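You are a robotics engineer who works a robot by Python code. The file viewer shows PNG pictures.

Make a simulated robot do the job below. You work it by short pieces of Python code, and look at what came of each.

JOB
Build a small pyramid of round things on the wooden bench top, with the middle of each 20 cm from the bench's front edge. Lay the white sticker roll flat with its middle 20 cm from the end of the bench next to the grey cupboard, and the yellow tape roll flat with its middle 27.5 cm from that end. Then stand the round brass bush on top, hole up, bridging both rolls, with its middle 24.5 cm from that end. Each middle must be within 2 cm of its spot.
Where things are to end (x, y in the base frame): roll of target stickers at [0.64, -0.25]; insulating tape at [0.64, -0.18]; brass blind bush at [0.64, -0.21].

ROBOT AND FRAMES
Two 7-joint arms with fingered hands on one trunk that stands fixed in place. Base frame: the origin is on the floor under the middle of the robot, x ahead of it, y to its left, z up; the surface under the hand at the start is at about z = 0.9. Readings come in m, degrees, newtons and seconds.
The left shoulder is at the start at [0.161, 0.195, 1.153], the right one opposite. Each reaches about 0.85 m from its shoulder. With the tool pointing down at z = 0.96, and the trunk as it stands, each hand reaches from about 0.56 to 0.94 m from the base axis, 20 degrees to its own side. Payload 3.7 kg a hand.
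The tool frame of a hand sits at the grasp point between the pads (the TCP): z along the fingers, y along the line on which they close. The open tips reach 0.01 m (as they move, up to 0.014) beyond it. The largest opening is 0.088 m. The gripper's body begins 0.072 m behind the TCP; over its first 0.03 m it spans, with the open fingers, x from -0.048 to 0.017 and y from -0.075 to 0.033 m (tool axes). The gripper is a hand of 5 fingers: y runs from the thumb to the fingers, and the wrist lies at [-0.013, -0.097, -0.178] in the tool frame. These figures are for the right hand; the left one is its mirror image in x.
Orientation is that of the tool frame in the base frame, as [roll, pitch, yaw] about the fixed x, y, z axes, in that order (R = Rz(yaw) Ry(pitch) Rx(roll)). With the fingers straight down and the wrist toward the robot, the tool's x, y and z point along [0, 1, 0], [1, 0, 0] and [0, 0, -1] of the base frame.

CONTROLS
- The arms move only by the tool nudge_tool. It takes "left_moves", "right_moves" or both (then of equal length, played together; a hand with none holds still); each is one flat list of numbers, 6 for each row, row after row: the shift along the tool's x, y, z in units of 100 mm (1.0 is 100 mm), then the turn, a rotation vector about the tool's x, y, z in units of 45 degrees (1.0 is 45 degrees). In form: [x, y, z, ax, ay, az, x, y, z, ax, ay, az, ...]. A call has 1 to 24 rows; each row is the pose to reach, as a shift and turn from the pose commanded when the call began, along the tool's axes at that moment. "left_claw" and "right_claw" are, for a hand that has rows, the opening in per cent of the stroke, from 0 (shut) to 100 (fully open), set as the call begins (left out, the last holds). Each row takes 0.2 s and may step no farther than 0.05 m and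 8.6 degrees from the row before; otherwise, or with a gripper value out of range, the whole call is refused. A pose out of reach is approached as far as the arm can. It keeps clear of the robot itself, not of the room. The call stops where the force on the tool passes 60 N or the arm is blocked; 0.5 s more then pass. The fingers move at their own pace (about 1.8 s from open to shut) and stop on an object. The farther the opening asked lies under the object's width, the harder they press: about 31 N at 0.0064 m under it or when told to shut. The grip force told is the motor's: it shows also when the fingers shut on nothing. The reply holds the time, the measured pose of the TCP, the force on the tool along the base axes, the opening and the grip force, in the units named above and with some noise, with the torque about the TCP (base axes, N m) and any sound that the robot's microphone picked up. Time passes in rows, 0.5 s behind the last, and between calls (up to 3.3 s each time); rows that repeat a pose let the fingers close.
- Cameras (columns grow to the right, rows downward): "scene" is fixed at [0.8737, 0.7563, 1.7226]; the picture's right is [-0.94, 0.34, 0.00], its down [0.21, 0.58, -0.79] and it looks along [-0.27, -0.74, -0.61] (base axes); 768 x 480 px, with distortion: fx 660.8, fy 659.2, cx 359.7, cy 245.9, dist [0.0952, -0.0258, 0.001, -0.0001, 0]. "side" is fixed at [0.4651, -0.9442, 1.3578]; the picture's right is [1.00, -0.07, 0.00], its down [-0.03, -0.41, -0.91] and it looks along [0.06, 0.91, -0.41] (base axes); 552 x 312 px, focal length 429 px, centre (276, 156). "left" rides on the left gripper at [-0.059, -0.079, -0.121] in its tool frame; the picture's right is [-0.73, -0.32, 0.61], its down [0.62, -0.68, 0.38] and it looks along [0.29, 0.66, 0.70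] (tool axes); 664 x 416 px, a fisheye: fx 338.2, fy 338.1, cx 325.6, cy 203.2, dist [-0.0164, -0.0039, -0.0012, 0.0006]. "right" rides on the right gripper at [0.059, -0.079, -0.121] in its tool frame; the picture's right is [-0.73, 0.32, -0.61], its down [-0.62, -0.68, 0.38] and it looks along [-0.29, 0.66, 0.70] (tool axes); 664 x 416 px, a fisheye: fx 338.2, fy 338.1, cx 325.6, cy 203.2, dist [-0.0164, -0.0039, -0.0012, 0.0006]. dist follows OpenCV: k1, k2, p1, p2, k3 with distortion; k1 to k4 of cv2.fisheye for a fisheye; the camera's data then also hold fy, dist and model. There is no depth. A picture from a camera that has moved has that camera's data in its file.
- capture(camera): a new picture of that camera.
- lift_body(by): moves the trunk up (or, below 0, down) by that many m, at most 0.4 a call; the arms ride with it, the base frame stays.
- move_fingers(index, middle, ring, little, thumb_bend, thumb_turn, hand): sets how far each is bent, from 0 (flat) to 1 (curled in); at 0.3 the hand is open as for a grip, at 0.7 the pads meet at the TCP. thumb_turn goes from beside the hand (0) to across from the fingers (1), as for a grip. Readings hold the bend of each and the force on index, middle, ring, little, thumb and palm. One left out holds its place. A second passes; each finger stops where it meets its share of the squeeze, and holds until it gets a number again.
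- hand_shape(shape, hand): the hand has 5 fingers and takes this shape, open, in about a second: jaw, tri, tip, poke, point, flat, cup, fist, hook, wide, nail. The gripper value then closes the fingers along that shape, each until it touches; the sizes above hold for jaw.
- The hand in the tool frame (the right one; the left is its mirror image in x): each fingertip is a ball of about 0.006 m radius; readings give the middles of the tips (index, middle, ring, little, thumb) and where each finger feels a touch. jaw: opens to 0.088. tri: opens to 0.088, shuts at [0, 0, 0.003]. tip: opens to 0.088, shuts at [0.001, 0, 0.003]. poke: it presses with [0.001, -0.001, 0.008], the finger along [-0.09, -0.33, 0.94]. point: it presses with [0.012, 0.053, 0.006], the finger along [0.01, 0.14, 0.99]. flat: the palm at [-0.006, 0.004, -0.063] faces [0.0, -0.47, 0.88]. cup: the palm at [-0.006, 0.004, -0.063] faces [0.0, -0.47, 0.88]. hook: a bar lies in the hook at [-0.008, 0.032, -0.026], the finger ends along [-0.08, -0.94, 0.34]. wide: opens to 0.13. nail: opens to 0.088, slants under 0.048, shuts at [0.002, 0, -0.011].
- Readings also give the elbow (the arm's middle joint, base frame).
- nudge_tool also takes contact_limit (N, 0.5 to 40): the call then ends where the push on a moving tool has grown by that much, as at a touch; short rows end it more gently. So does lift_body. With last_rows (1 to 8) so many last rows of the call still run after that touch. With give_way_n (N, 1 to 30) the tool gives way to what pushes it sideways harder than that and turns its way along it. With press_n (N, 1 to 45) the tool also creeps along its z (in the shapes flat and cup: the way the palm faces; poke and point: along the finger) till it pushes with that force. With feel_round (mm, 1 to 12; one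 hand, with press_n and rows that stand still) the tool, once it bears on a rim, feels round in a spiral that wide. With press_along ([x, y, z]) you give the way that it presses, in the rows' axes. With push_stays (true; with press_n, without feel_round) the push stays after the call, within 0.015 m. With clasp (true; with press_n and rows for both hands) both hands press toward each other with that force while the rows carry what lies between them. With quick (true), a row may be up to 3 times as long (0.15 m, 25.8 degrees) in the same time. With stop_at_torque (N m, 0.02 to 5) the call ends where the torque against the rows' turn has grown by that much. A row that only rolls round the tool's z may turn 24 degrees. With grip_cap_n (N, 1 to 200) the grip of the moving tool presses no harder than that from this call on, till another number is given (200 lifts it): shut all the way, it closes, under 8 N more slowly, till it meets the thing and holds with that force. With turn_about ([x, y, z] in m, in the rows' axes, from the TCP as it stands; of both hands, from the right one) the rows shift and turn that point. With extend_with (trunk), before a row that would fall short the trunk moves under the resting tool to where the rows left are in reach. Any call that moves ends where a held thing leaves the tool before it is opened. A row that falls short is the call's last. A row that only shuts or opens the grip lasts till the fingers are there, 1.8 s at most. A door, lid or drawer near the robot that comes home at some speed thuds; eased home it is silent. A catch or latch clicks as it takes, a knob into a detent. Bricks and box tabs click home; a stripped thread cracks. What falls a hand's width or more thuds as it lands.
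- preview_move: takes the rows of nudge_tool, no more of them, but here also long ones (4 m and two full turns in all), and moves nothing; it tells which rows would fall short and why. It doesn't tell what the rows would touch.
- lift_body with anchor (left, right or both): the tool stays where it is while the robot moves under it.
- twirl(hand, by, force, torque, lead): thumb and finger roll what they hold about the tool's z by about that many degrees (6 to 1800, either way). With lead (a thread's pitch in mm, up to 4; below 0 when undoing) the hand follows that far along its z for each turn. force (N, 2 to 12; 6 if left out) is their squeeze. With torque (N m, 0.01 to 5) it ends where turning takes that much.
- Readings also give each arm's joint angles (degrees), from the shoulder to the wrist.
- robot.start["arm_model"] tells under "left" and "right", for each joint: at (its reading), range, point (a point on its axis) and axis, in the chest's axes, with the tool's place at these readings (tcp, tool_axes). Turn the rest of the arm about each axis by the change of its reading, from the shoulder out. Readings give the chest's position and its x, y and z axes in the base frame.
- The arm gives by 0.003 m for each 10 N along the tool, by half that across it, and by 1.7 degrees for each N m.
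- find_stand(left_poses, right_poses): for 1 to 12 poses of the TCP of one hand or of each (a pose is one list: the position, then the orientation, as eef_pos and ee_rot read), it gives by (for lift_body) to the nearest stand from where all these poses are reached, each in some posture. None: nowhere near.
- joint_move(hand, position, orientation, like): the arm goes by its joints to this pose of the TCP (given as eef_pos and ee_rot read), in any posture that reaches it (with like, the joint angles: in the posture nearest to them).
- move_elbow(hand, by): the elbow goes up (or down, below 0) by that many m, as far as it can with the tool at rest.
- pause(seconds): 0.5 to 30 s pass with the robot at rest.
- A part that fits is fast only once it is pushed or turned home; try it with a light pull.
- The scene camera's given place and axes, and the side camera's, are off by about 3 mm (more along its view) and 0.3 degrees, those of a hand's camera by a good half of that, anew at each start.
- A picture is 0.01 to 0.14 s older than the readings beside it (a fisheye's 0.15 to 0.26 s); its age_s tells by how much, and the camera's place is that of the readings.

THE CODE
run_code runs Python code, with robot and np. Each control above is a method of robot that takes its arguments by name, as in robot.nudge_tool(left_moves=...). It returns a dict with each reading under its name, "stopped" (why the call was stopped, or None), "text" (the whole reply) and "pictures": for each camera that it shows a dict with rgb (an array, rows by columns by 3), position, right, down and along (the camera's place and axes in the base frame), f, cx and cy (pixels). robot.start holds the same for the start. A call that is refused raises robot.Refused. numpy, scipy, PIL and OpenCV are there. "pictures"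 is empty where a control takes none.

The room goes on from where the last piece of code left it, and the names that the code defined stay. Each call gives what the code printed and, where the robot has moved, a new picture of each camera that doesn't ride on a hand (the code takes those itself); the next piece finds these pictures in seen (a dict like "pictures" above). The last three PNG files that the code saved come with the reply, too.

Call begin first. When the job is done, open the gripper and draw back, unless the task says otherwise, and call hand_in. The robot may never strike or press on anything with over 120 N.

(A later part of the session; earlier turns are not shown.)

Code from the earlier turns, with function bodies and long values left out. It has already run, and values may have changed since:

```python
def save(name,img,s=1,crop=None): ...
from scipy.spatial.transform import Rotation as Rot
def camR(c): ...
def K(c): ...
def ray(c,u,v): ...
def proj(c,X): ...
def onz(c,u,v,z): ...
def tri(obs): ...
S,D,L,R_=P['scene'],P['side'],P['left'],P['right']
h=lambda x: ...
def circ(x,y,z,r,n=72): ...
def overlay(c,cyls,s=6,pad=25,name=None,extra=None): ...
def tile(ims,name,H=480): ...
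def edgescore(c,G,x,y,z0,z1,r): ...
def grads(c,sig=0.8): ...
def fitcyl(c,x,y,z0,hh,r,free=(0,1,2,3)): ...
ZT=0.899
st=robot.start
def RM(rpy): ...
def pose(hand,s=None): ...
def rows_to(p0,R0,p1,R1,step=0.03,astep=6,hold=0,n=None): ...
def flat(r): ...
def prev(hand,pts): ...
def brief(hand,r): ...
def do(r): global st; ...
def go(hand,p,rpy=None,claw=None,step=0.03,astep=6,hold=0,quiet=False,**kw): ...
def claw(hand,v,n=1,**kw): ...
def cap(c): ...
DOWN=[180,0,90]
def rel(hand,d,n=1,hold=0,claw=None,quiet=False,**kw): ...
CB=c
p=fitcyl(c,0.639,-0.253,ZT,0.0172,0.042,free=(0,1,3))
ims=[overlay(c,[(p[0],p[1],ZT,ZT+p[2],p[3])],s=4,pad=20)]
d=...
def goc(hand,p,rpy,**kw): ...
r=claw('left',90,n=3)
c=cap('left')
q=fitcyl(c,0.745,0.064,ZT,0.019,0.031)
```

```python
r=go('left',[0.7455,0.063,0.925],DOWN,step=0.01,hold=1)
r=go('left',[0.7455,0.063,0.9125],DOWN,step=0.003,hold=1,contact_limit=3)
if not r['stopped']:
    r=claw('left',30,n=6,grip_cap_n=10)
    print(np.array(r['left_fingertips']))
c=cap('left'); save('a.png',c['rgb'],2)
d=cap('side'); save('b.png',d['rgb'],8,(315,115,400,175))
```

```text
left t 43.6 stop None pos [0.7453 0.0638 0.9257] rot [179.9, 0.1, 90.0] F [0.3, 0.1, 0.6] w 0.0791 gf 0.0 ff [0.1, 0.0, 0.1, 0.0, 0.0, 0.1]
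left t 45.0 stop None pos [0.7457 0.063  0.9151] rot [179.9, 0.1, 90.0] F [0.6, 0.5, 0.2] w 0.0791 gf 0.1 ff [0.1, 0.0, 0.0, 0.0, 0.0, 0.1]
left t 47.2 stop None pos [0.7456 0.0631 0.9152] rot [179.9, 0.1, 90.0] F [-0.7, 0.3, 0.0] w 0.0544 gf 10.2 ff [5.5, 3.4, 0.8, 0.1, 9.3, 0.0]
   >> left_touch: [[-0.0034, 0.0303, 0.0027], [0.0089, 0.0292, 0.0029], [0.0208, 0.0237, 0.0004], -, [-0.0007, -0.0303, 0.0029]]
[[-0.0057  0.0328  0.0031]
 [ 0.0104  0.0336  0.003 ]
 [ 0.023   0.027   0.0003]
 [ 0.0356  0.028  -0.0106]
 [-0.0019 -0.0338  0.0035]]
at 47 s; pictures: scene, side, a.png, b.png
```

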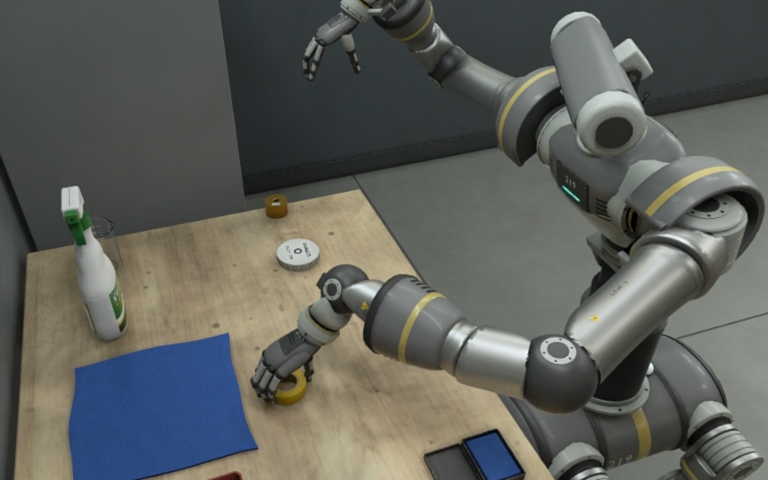

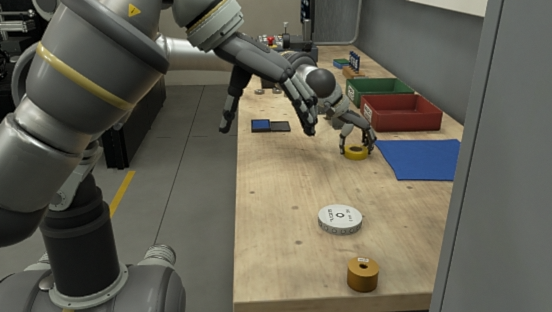

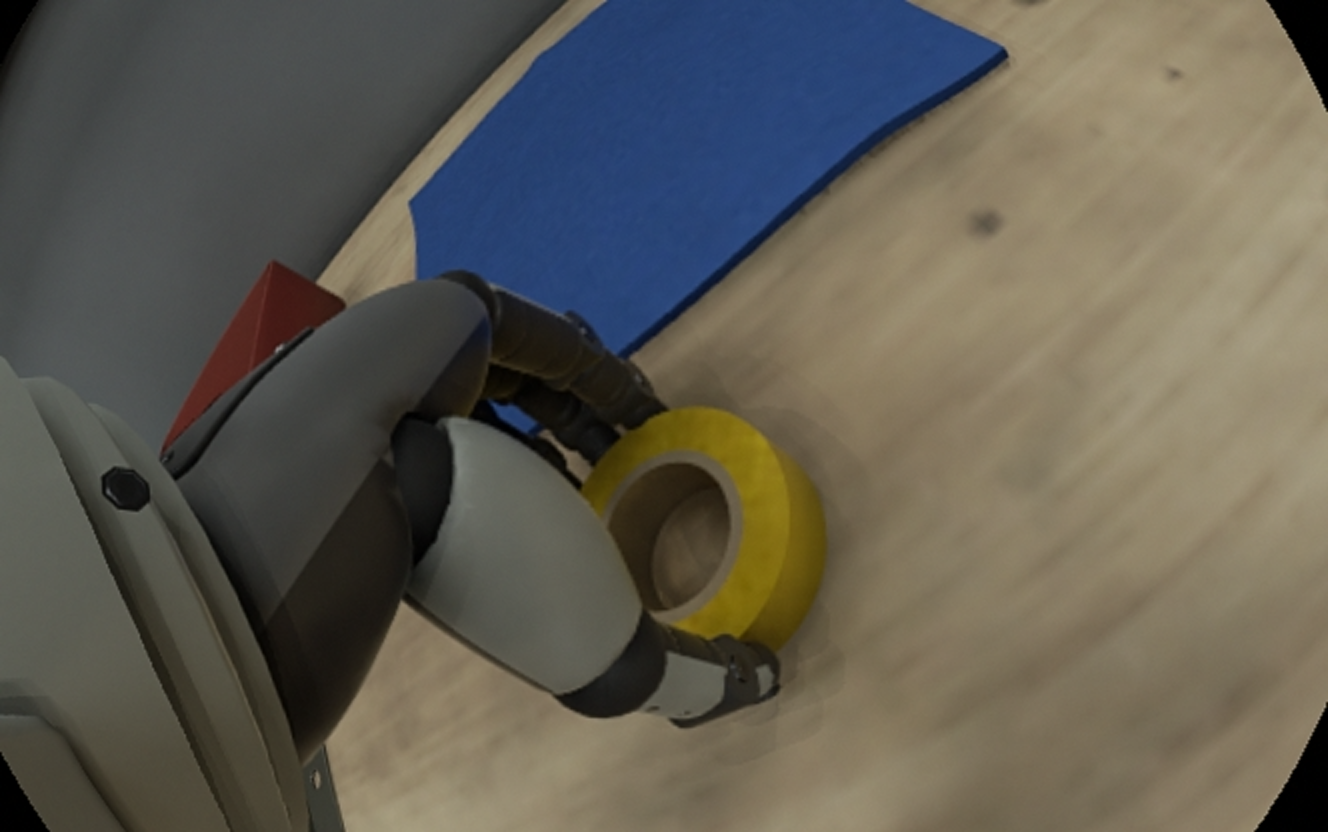

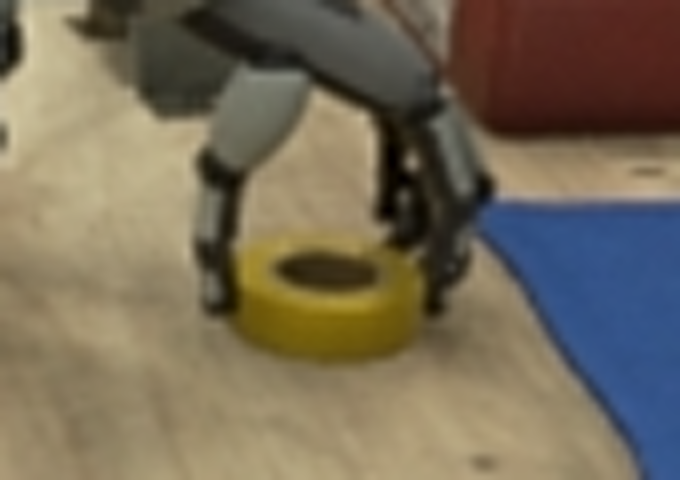

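```python
r=rel('left',[0,0,0.025],n=5,hold=1)
if not r['stopped']:
    r=goc('left',[0.6395,-0.165,0.938],DOWN,step=0.015,hold=1)
c=cap('left'); save('a.png',c['rgb'],2)
z=st['left_eef_pos'][2]-0.9152+ZT
p=fitcyl(c,0.639,-0.252,ZT,0.0172,0.042,free=(0,1,3)); print('white',p)
q=fitcyl(c,st['left_eef_pos'][0],st['left_eef_pos'][1],z,0.019,0.031,free=(0,1)); print('tape',q)
overlay(c,[(q[0],q[1],z,z+q[2],q[3]),(p[0],p[1],ZT,ZT+p[2],p[3])],s=4,pad=20,name='b.png')
```

```text
left t 48.6 stop None pos [0.7457 0.0633 0.9389] rot [180.0, 0.1, 90.0] F [0.1, 0.8, -0.8] w 0.0544 gf 10.0 ff [5.4, 3.7, 1.1, 0.0, 9.7, 0.0]
   >> left_touch: [[-0.0037, 0.0305, 0.0024], [0.009, 0.0288, 0.0028], [0.0208, 0.0234, 0.0002], -, [0.0008, -0.0309, 0.0032]]
left t 53.1 stop None pos [ 0.6401 -0.165   0.9378] rot [180.0, 0.1, 90.0] F [-0.5, -0.8, -0.6] w 0.0544 gf 10.1 ff [5.6, 3.9, 0.5, 0.0, 9.5, 0.0]
   >> left_touch: [[-0.0039, 0.0303, 0.0032], [0.0083, 0.0293, 0.0037], [0.0204, 0.0239, 0.0019], -, [0.0011, -0.0306, 0.0032]]
white [ 0.6391 -0.2519  0.0172  0.0421]
tape [ 0.6403 -0.1645  0.019   0.031 ]
at 53 s; pictures: scene, side, a.png, b.png
```

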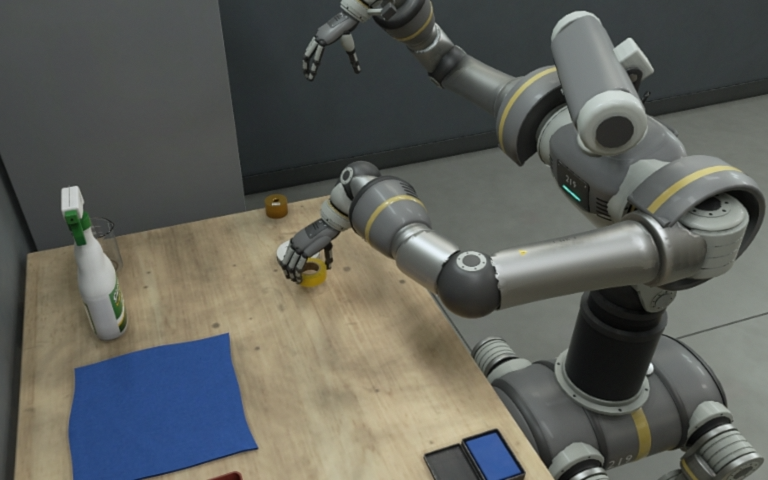

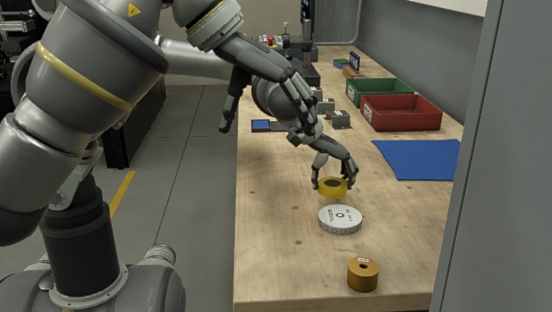

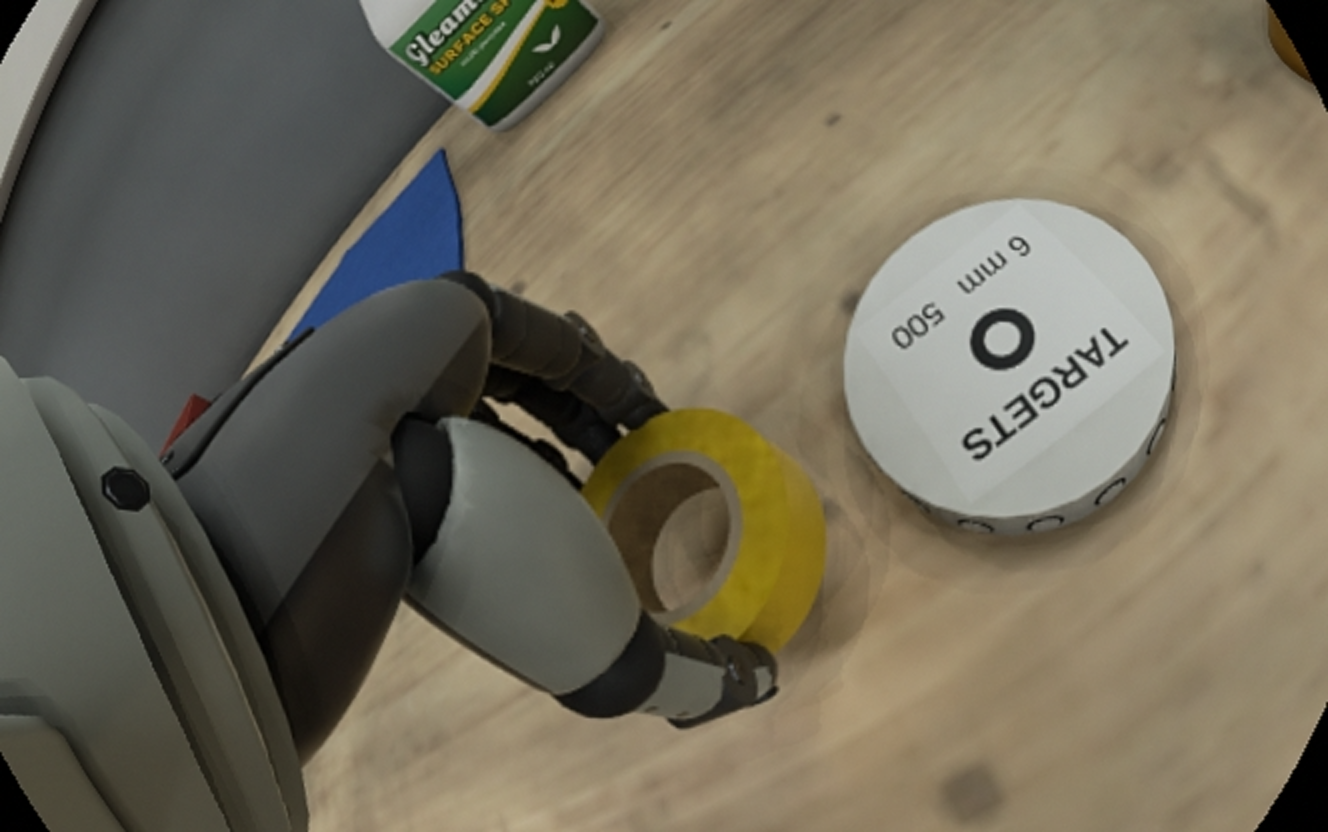

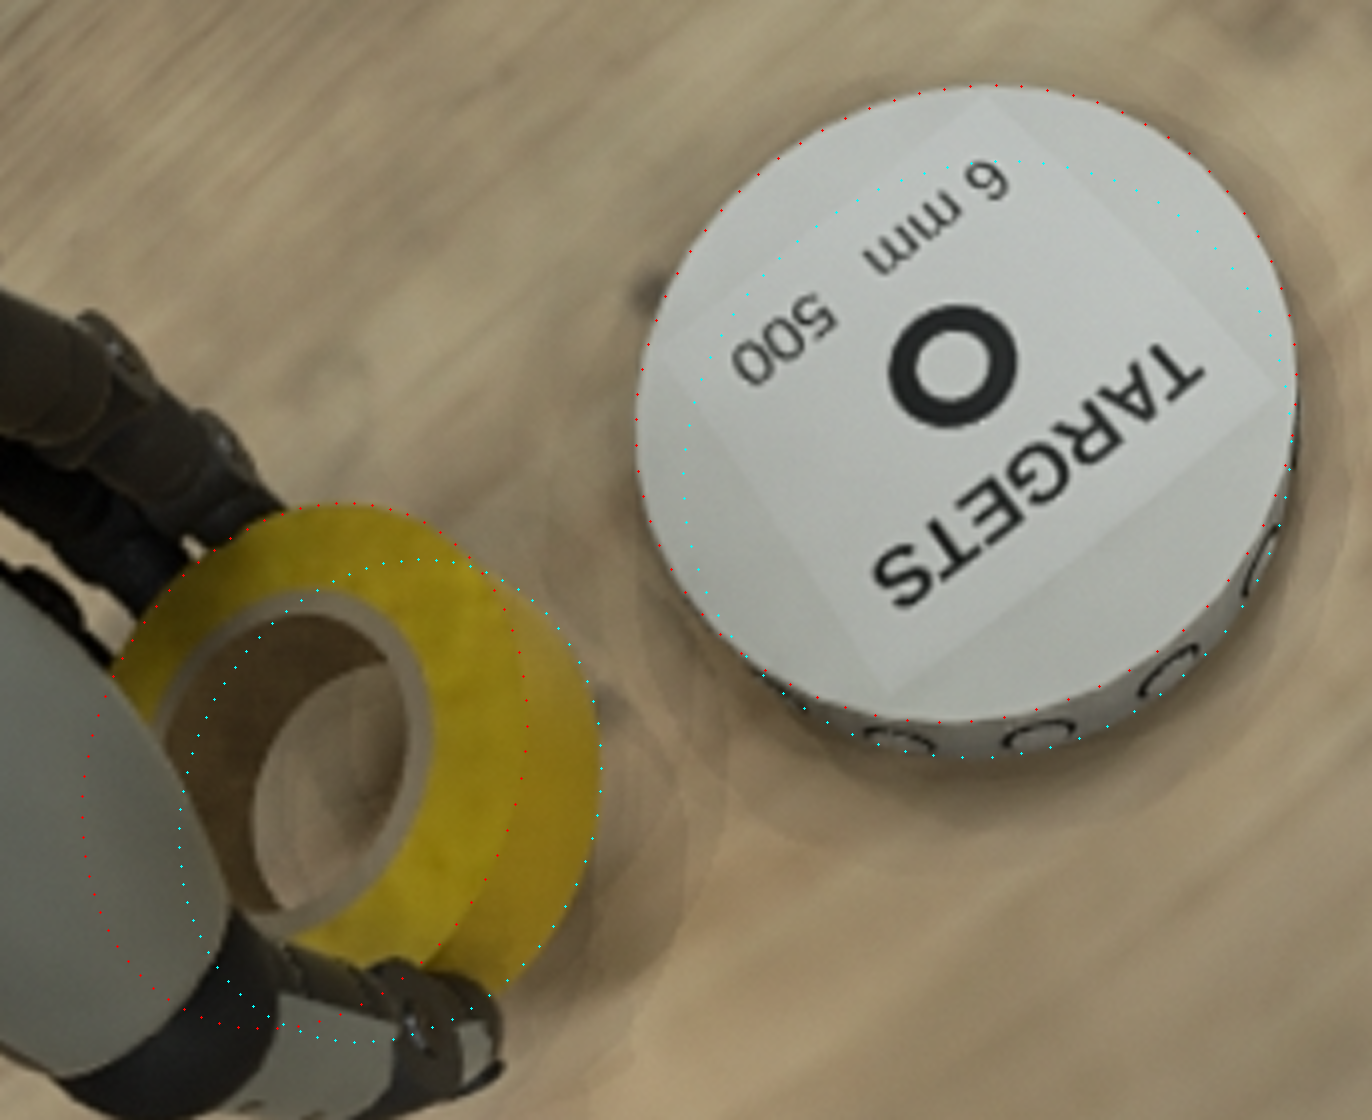

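```python
r=go('left',[0.639,-0.172,0.921],DOWN,step=0.005,hold=1)
r=go('left',[0.639,-0.1765,0.920],DOWN,step=0.002,hold=1,contact_limit=2)
c=cap('left')
z=st['left_eef_pos'][2]-0.9152+ZT
p=fitcyl(c,0.639,-0.252,ZT,0.0172,0.042,free=(0,1,3)); print('white',p)
q=fitcyl(c,st['left_eef_pos'][0],st['left_eef_pos'][1],z,0.019,0.031,free=(0,1)); print('tape',q,np.hypot(*(p-q)[:2]))
overlay(c,[(q[0],q[1],z,z+q[2],q[3]),(p[0],p[1],ZT,ZT+p[2],p[3])],s=4,pad=20,name='b.png')
```

```text
left t 54.2 stop None pos [ 0.6394 -0.1717  0.9196] rot [180.0, 0.1, 90.0] F [0.0, -0.1, -0.3] w 0.0544 gf 9.8 ff [5.6, 3.9, 0.7, 0.0, 9.5, 0.0]
   >> left_touch: [[-0.0036, 0.03, 0.0033], [0.008, 0.0285, 0.0037], [0.0196, 0.0245, 0.0013], -, [0.0009, -0.0304, 0.0027]]
left t 55.2 stop None pos [ 0.6378 -0.1767  0.9194] rot [-179.6, -0.2, 90.0] F [0.1, 0.0, -0.3] w 0.0544 gf 9.7 ff [5.6, 3.9, 0.6, 0.0, 9.4, 0.1]
   >> left_touch: [[-0.0041, 0.0295, 0.003], [0.0079, 0.029, 0.0026], [0.0194, 0.0245, 0.0013], -, [0.0008, -0.0316, 0.0023]]
white [ 0.6403 -0.2528  0.0172  0.0428]
tape [ 0.6406 -0.1765  0.019   0.031 ] 0.07632372153806698
at 55 s; pictures: scene, side, b.png
```

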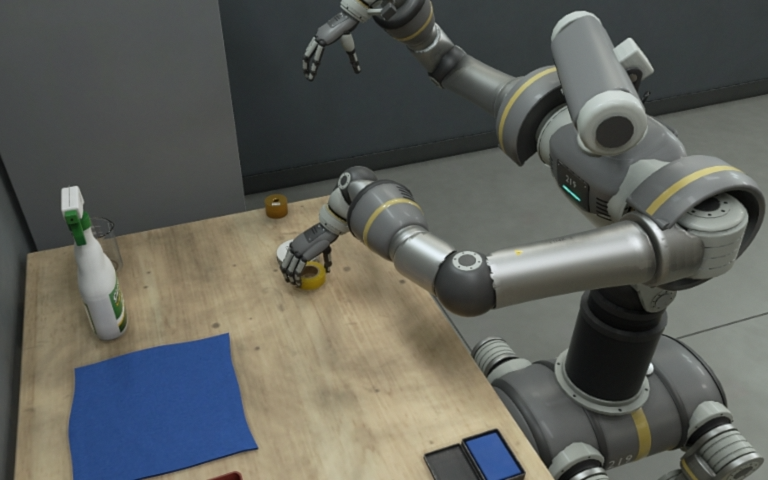

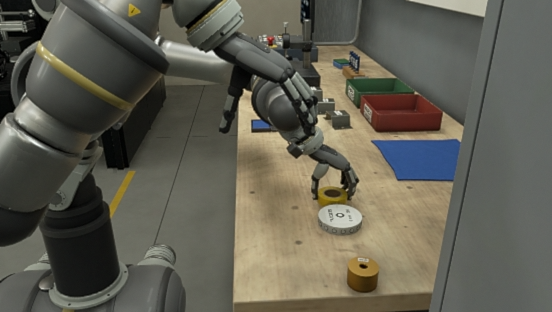

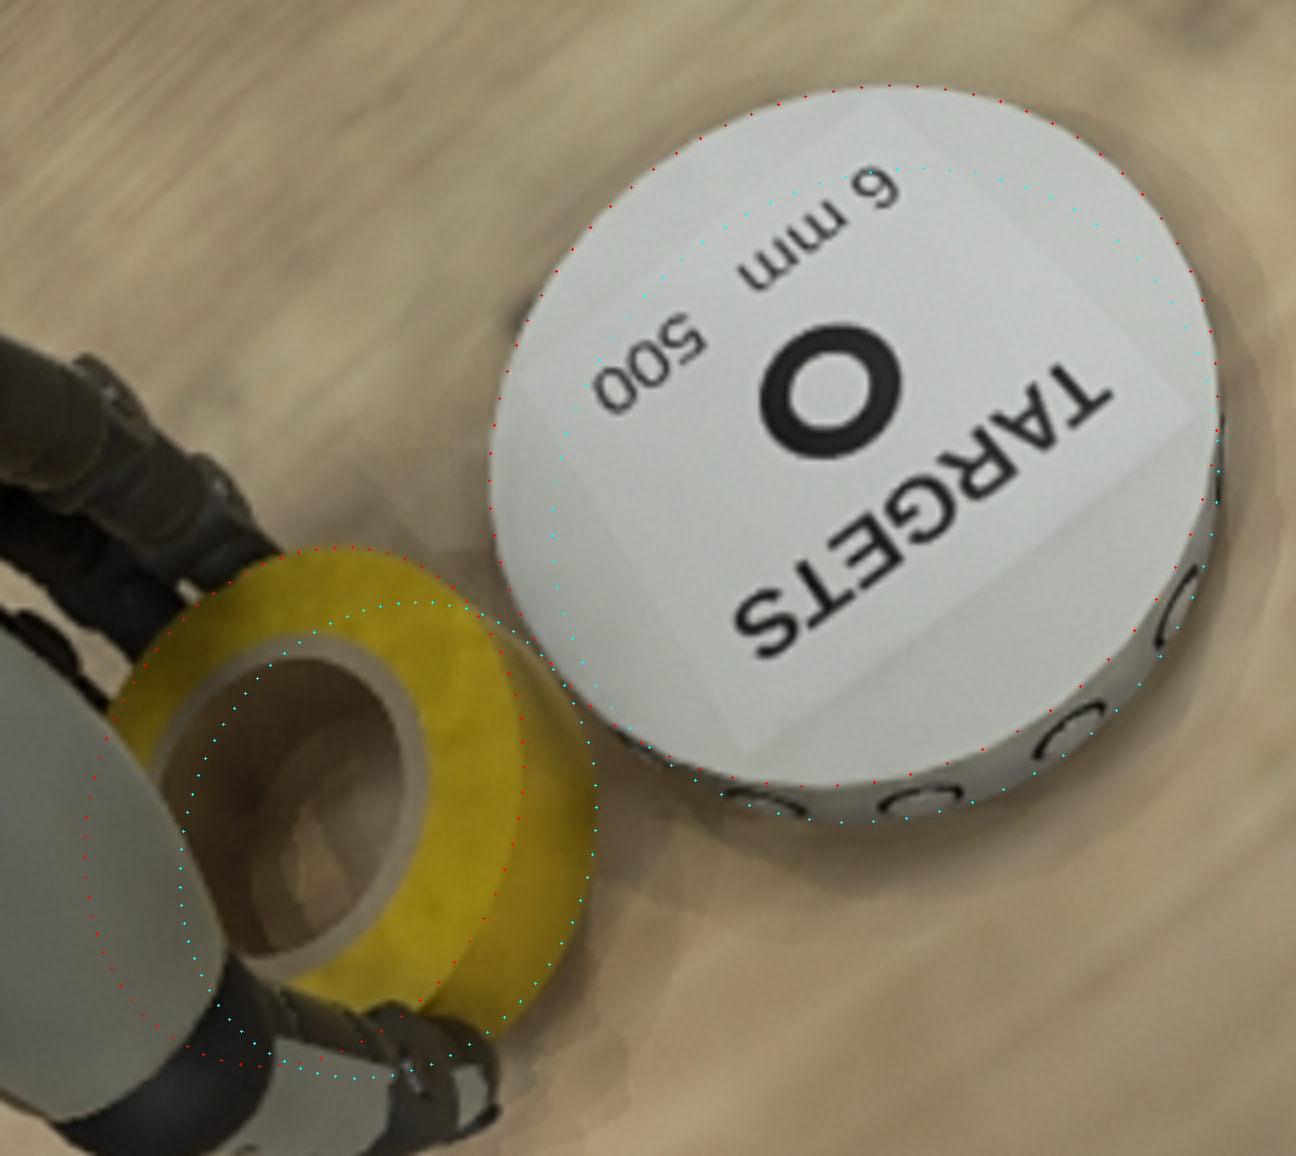

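```python
r=rel('left',[0,0,-0.010],n=10,contact_limit=2)
if r['stopped']:
    r=claw('left',92,n=5)
    p0,_=pose('left')
    go('left',[p0[0],p0[1],0.985],DOWN,step=0.012,hold=1)
    c=cap('left'); CT=c
    p=fitcyl(c,0.639,-0.252,ZT,0.0172,0.042,free=(0,1,3)); print('white',p)
    q=fitcyl(c,0.64,-0.1765,ZT,0.019,0.031); print('tape',q,np.hypot(*(p-q)[:2]))
    overlay(c,[(q[0],q[1],ZT,ZT+q[2],q[3]),(p[0],p[1],ZT,ZT+p[2],p[3])],s=4,pad=20,name='b.png')
```

```text
left t 57.5 stop stopped in row 9 (left hand): the force on the tool changed by as much as was asked; the commanded pose now lies on the row's line, as far along as the tool got pos [ 0.6374 -0.1773  0.9147] rot [-179.9, -0.5, 90.0] F [0.2, -0.7, 0.4] w 0.0544 gf 10.1 ff [5.6, 4.0, 0.6, 0.1, 9.4, 0.0]
   >> left_touch: [[-0.0041, 0.0299, 0.0033], [0.0077, 0.0288, 0.0028], [0.021, 0.0249, 0.0019], -, [0.0017, -0.0311, 0.0027]]
left t 59.6 stop None pos [ 0.6375 -0.1773  0.9145] rot [-179.8, -0.5, 90.0] F [-0.4, 0.7, -0.6] w 0.0804 gf 0.0 ff [0.0, 0.0, 0.1, 0.1, 0.0, 0.1]
left t 61.3 stop None pos [ 0.6393 -0.1767  0.985 ] rot [-180.0, -0.1, 89.9] F [0.1, 0.6, 0.2] w 0.0804 gf 0.1 ff [0.1, 0.0, 0.1, 0.0, 0.0, 0.1]
white [ 0.6387 -0.2524  0.0172  0.042 ]
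tape [ 0.6377 -0.1768  0.0204  0.031 ] 0.07558082292365739
at 61 s; pictures: scene, side, b.png
```

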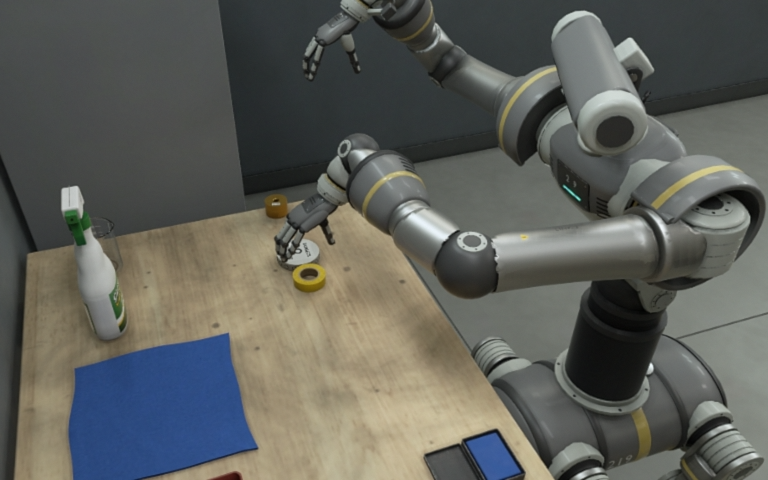

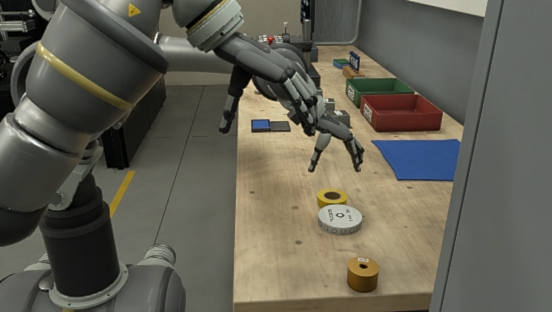

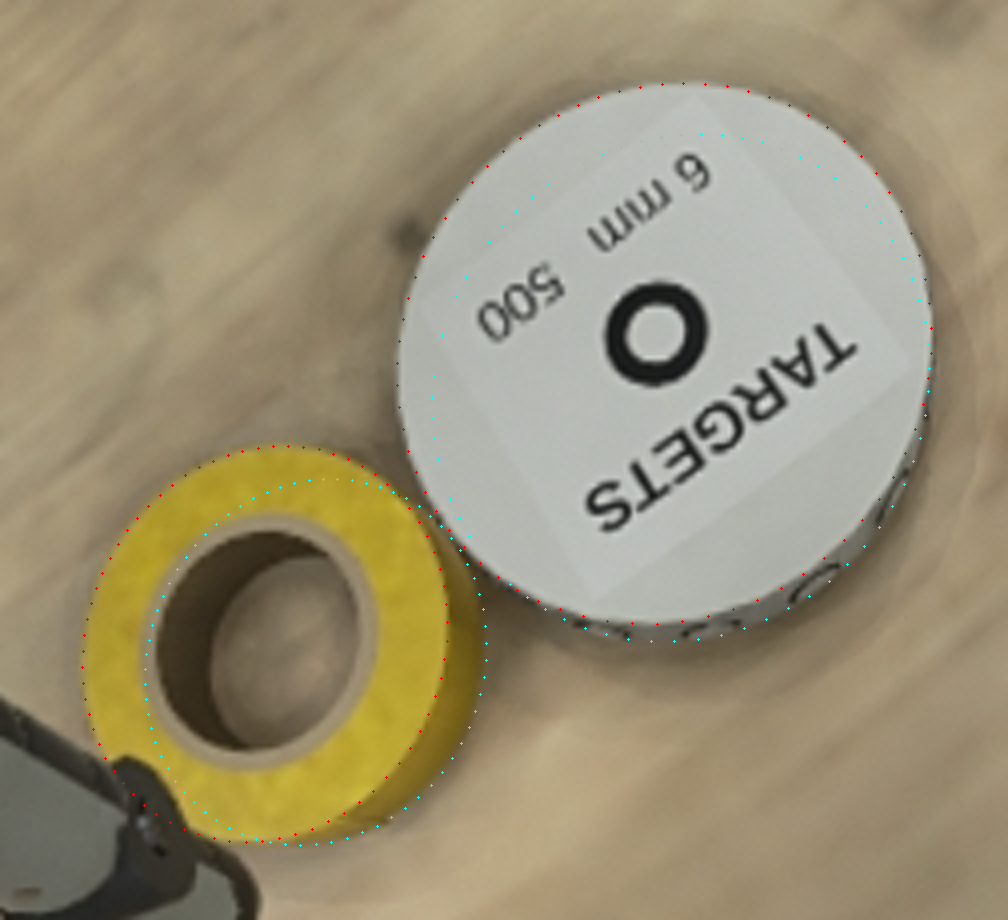

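```python
go('left',[0.60,-0.05,1.03],DOWN,hold=0)
go('left',[0.56,0.14,1.08],DOWN,hold=0)
go('right',[0.60,-0.42,1.05],DOWN)
goc('right',[0.638,-0.418,0.975],DOWN,step=0.02,hold=1)
c=cap('right'); save('a.png',c['rgb'],2)
q=fitcyl(c,0.639,-0.42,ZT,0.032,0.0235); print(q)
overlay(c,[(q[0],q[1],ZT,ZT+q[2],q[3])],s=5,pad=30,name='b.png')
q2=fitcyl(CB,0.639,-0.42,ZT,0.032,0.0235); print(q2)
```

```text
left t 62.8 stop None pos [ 0.5986 -0.05    1.0295] rot [-180.0, 0.0, 89.9] F [0.0, -0.7, -0.5] w 0.0804 gf 0.1 ff [0.0, 0.0, 0.1, 0.0, 0.1, 0.1]
left t 64.6 stop None pos [0.5605 0.1401 1.079 ] rot [-180.0, 0.0, 89.8] F [-0.4, 0.7, -0.2] w 0.0804 gf 0.1 ff [0.0, 0.0, 0.0, 0.1, 0.0, 0.0]
right t 66.2 stop None pos [ 0.5986 -0.4196  1.049 ] rot [179.9, 0.1, 89.9] F [1.3, -0.4, 0.5] w 0.0877 gf 0.1 ff [0.1, 0.0, 0.0, 0.0, 0.0, 0.0]
right t 68.3 stop None pos [ 0.6402 -0.4185  0.9751] rot [179.9, 0.0, 90.4] F [0.0, 0.0, 0.4] w 0.0877 gf 0.1 ff [0.0, 0.1, 0.1, 0.0, 0.0, 0.0]
[ 0.6429 -0.4223  0.0318  0.024 ]
[ 0.639  -0.4247  0.0321  0.0243]
at 68 s; pictures: scene, side, a.png, b.png
```

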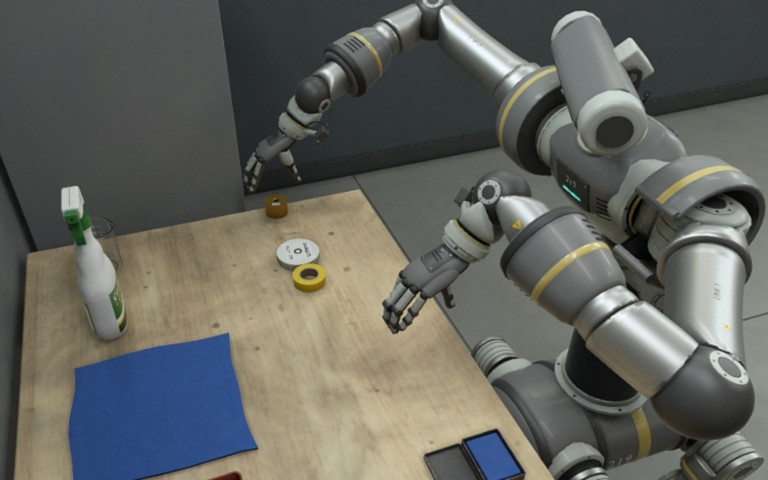

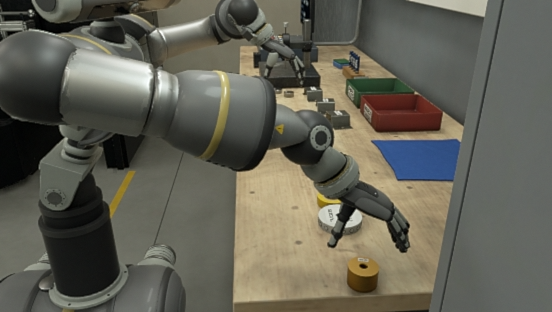

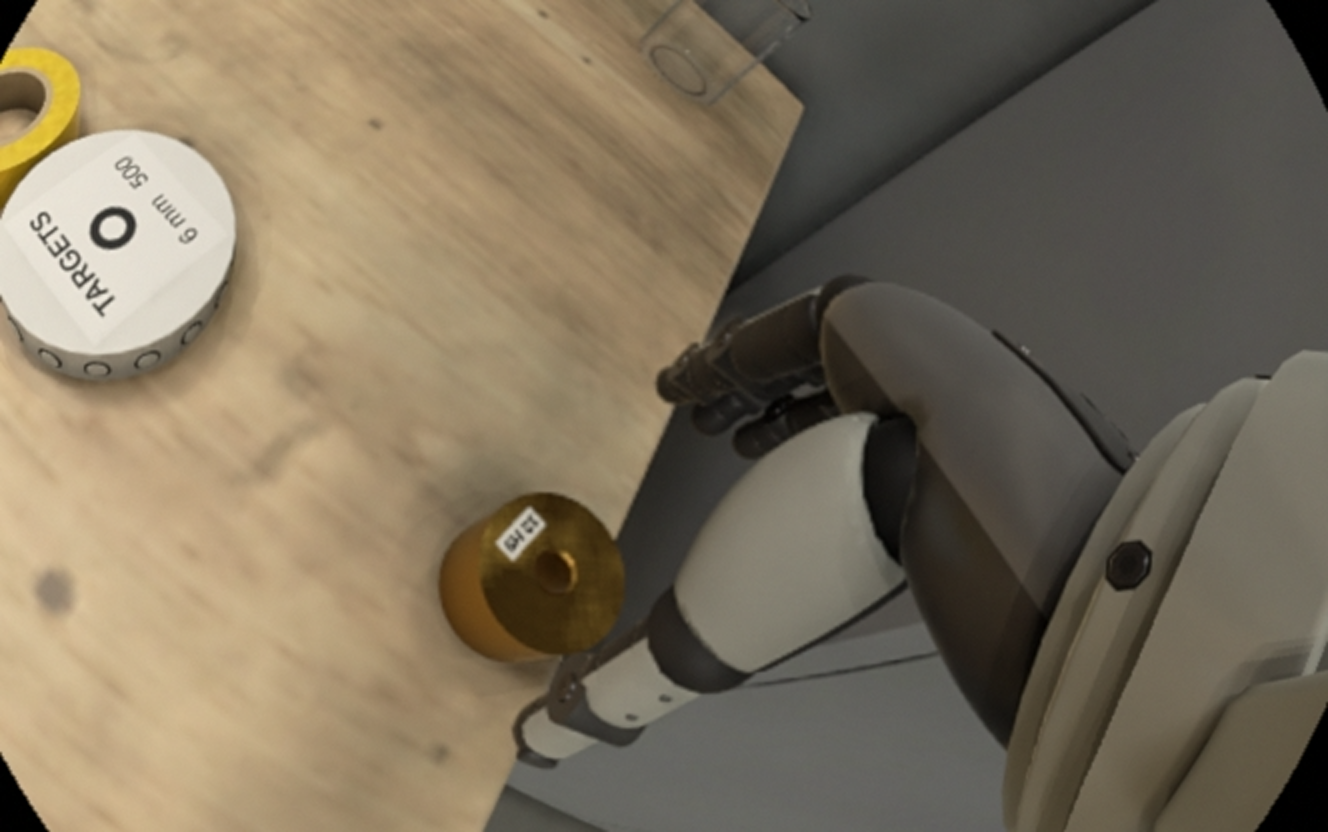

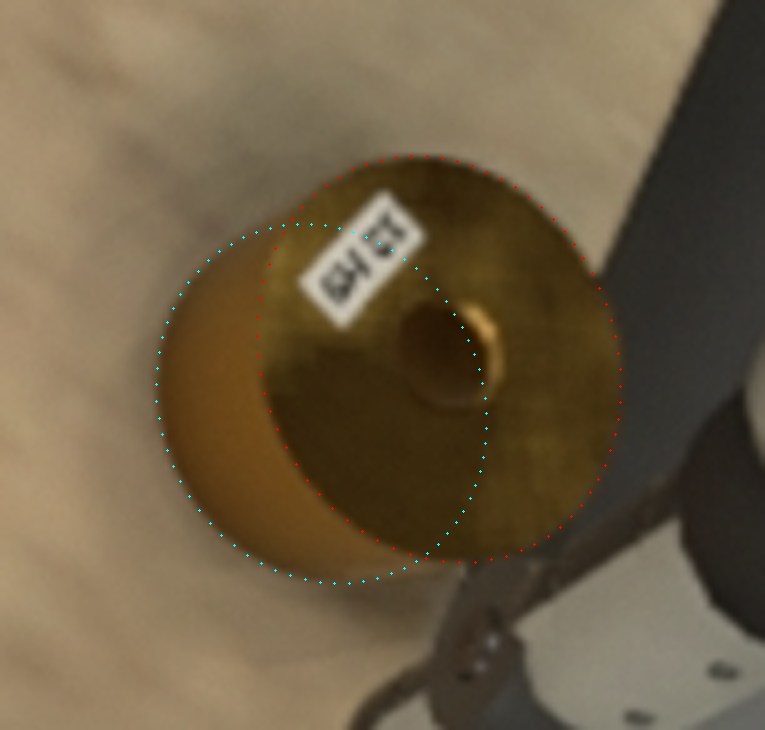

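```python
print('white by right cam',fitcyl(c,0.64,-0.252,ZT,0.0172,0.042,free=(0,1,3)))
r=go('right',[0.641,-0.4215,0.945],DOWN,step=0.01,hold=1)
r=go('right',[0.641,-0.4215,0.9205],DOWN,step=0.004,hold=1,contact_limit=3)
c=cap('right'); save('a.png',c['rgb'],2)
q=fitcyl(c,0.642,-0.422,ZT,0.032,0.024,free=(0,1)); print(q)
tips=pose('right')[0]+pose('right')[1].apply(np.array(st['right_fingertips'])); print(tips)
overlay(c,[(q[0],q[1],ZT,ZT+q[2],q[3])],s=4,pad=70,name='b.png',extra=tips)
d=cap('side'); save('c.png',d['rgb'],7,(310,220,420,305))
```

```text
white by right cam [ 0.641  -0.252   0.0172  0.0417]
right t 69.4 stop None pos [ 0.6402 -0.4223  0.9445] rot [179.8, 0.0, 90.0] F [0.0, 0.1, -0.4] w 0.0877 gf 0.0 ff [0.0, 0.1, 0.0, 0.0, 0.0, 0.1]
right t 71.2 stop None pos [ 0.6418 -0.4208  0.9226] rot [179.7, 0.0, 90.0] F [0.1, -0.3, 0.5] w 0.0877 gf 0.1 ff [0.0, 0.1, 0.0, 0.0, 0.0, 0.0]
[ 0.6389 -0.4214  0.032   0.024 ]
[[ 0.691  -0.4159  0.9216]
 [ 0.6915 -0.4292  0.9206]
 [ 0.6917 -0.4442  0.9226]
 [ 0.6903 -0.457   0.9394]
 [ 0.5915 -0.4202  0.9213]]
at 71 s; pictures: scene, side, a.png, b.png, c.png
```

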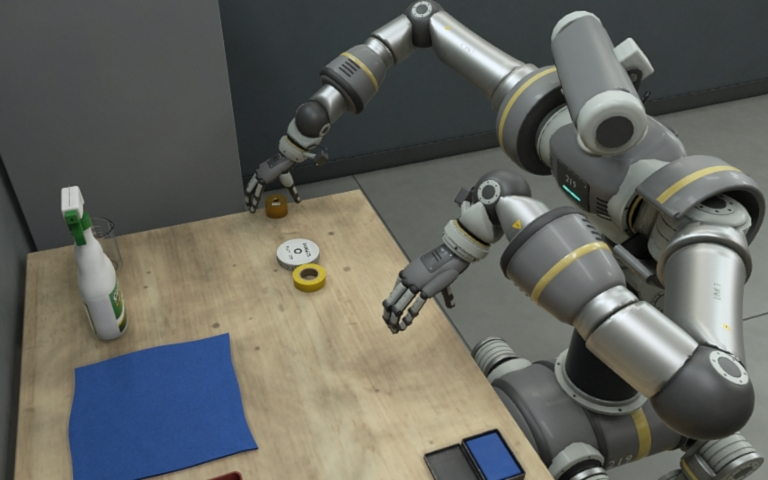

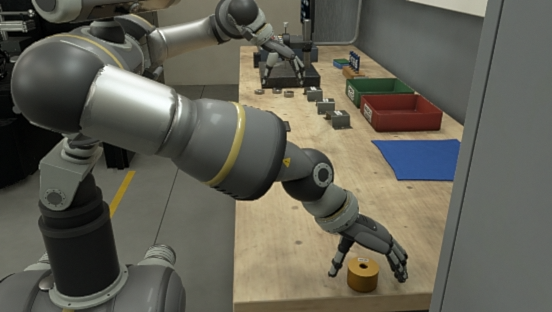

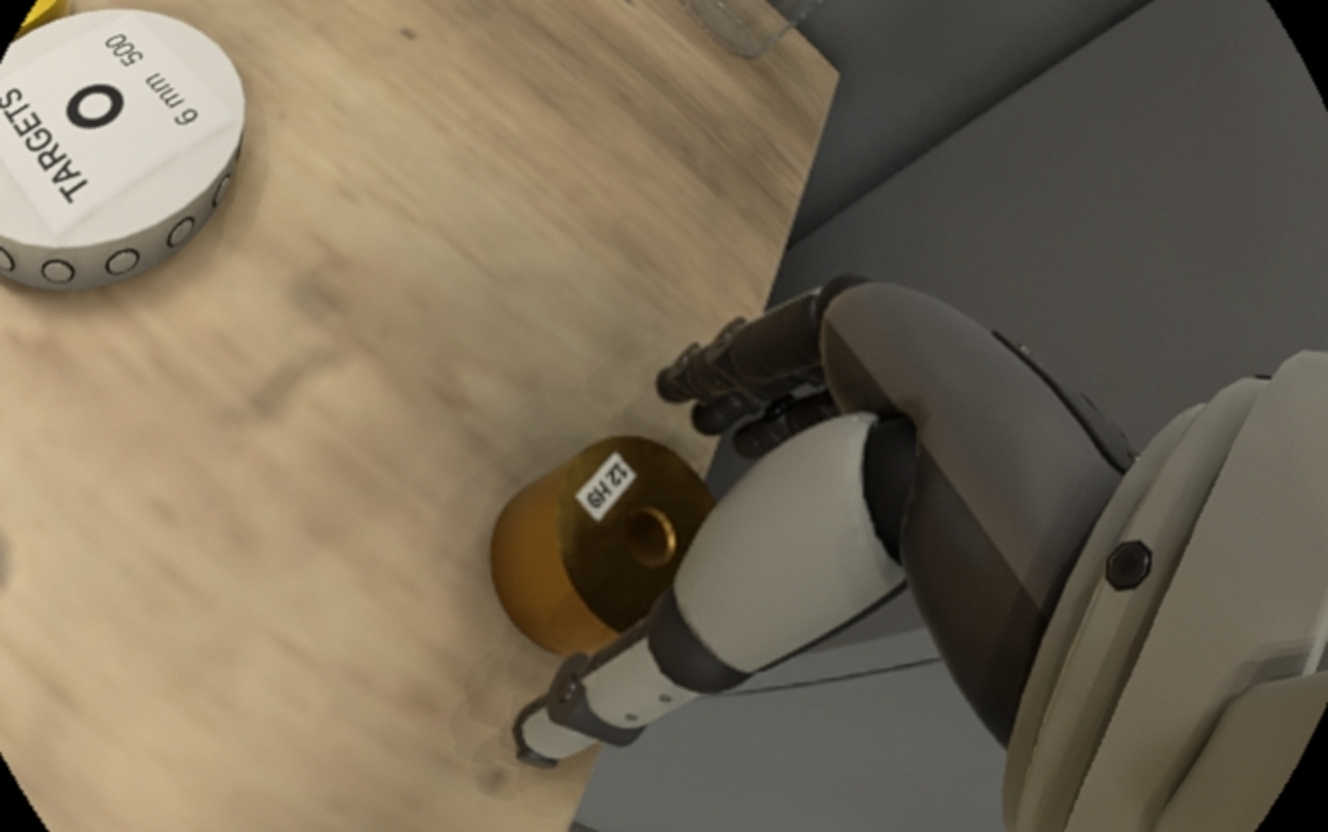

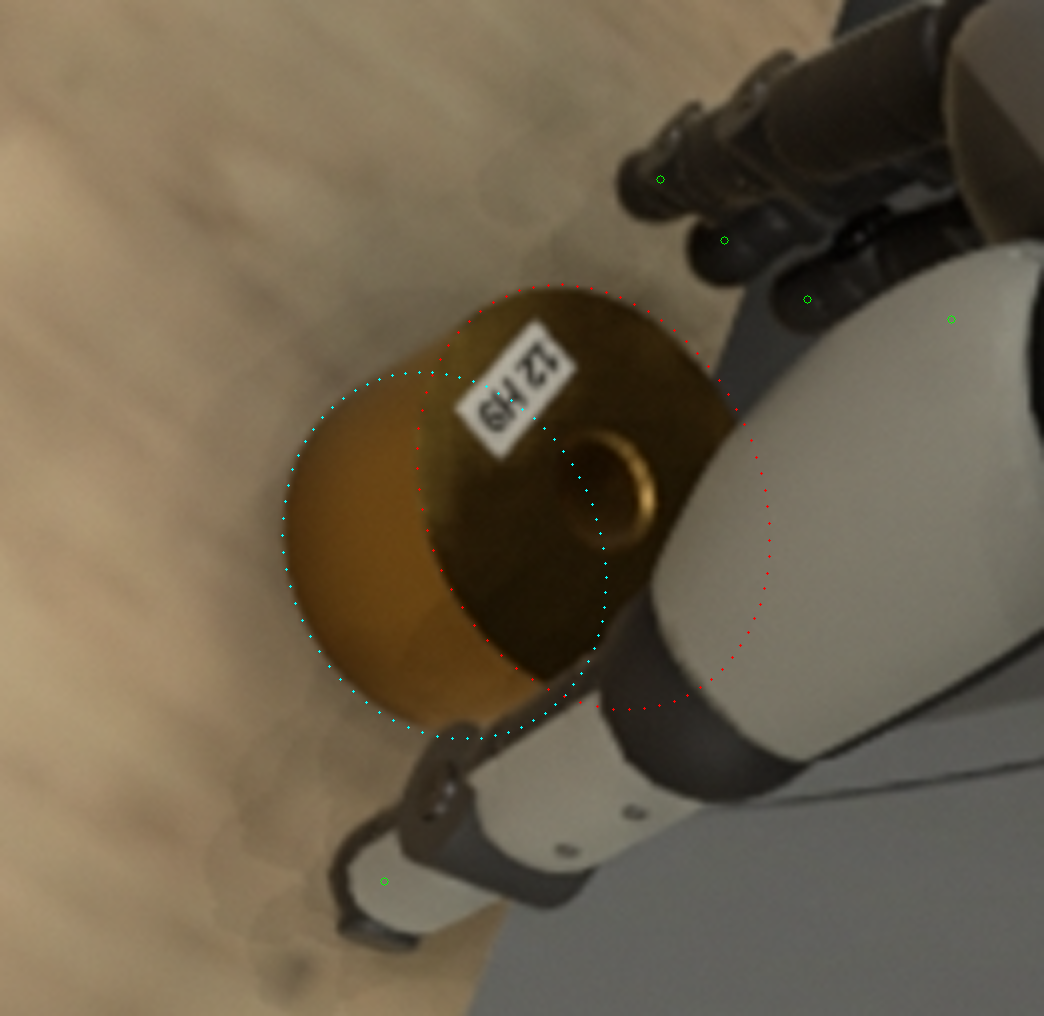

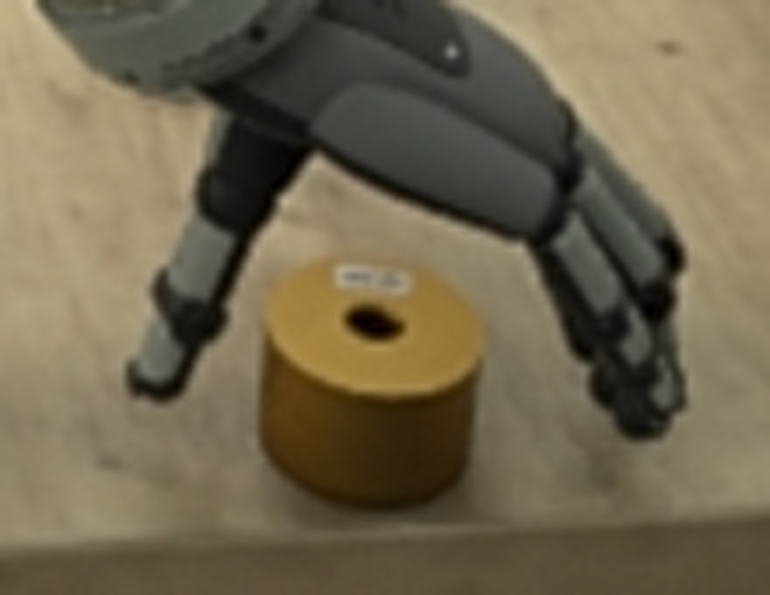

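```python
r=go('right',[0.6395,-0.421,0.921],DOWN,step=0.002,hold=1)
r=claw('right',20,n=7,grip_cap_n=25); print(np.array(r['right_fingertips']))
ZP=st['right_eef_pos'][2]
c0=cap('right')
r=rel('right',[0,0,0.008],n=4,hold=3); print(np.array(r['right_fingertips']))
c=cap('right')
tile([c0['rgb'][150:400,180:460],c['rgb'][150:400,180:460]],'a.png',700)
d=cap('side'); save('c.png',d['rgb'],7,(310,220,420,305))
```

```text
right t 71.9 stop None pos [ 0.6393 -0.4205  0.9201] rot [-179.7, -0.1, 89.9] F [1.1, 1.1, -0.5] w 0.0877 gf 0.1 ff [0.1, 0.0, 0.0, 0.0, 0.0, 0.0]
right t 74.7 stop None pos [ 0.6393 -0.4205  0.9201] rot [-179.7, -0.1, 89.9] F [-0.1, -0.4, -0.4] w 0.0339 gf 25.1 ff [14.3, 8.6, 0.1, 0.0, 23.2, 0.0]
   >> right_touch: [[0.0046, 0.0242, 0.0043], [-0.0091, 0.0229, 0.0038], -, -, [0.0006, -0.023, 0.003]]
[[ 0.0051  0.0271  0.0038]
 [-0.0099  0.0265  0.0048]
 [-0.0231  0.0175 -0.0006]
 [-0.0365  0.0198 -0.0102]
 [-0.0001 -0.0255  0.0023]]
right t 76.2 stop None pos [ 0.6407 -0.4219  0.9288] rot [-179.7, -0.1, 89.9] F [-0.1, 0.3, -4.3] w 0.0339 gf 25.4 ff [14.4, 8.7, 0.1, 0.0, 22.7, 0.1]
   >> right_touch: [[0.0033, 0.0242, 0.0045], [-0.0091, 0.0231, 0.0037], -, -, [0.0005, -0.0221, 0.0033]]
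[[ 0.0051  0.0271  0.0038]
 [-0.0099  0.0265  0.0048]
 [-0.0231  0.0175 -0.0006]
 [-0.0365  0.0198 -0.0102]
 [-0.0001 -0.0255  0.0023]]
at 76 s; pictures: scene, side, a.png, c.png
```

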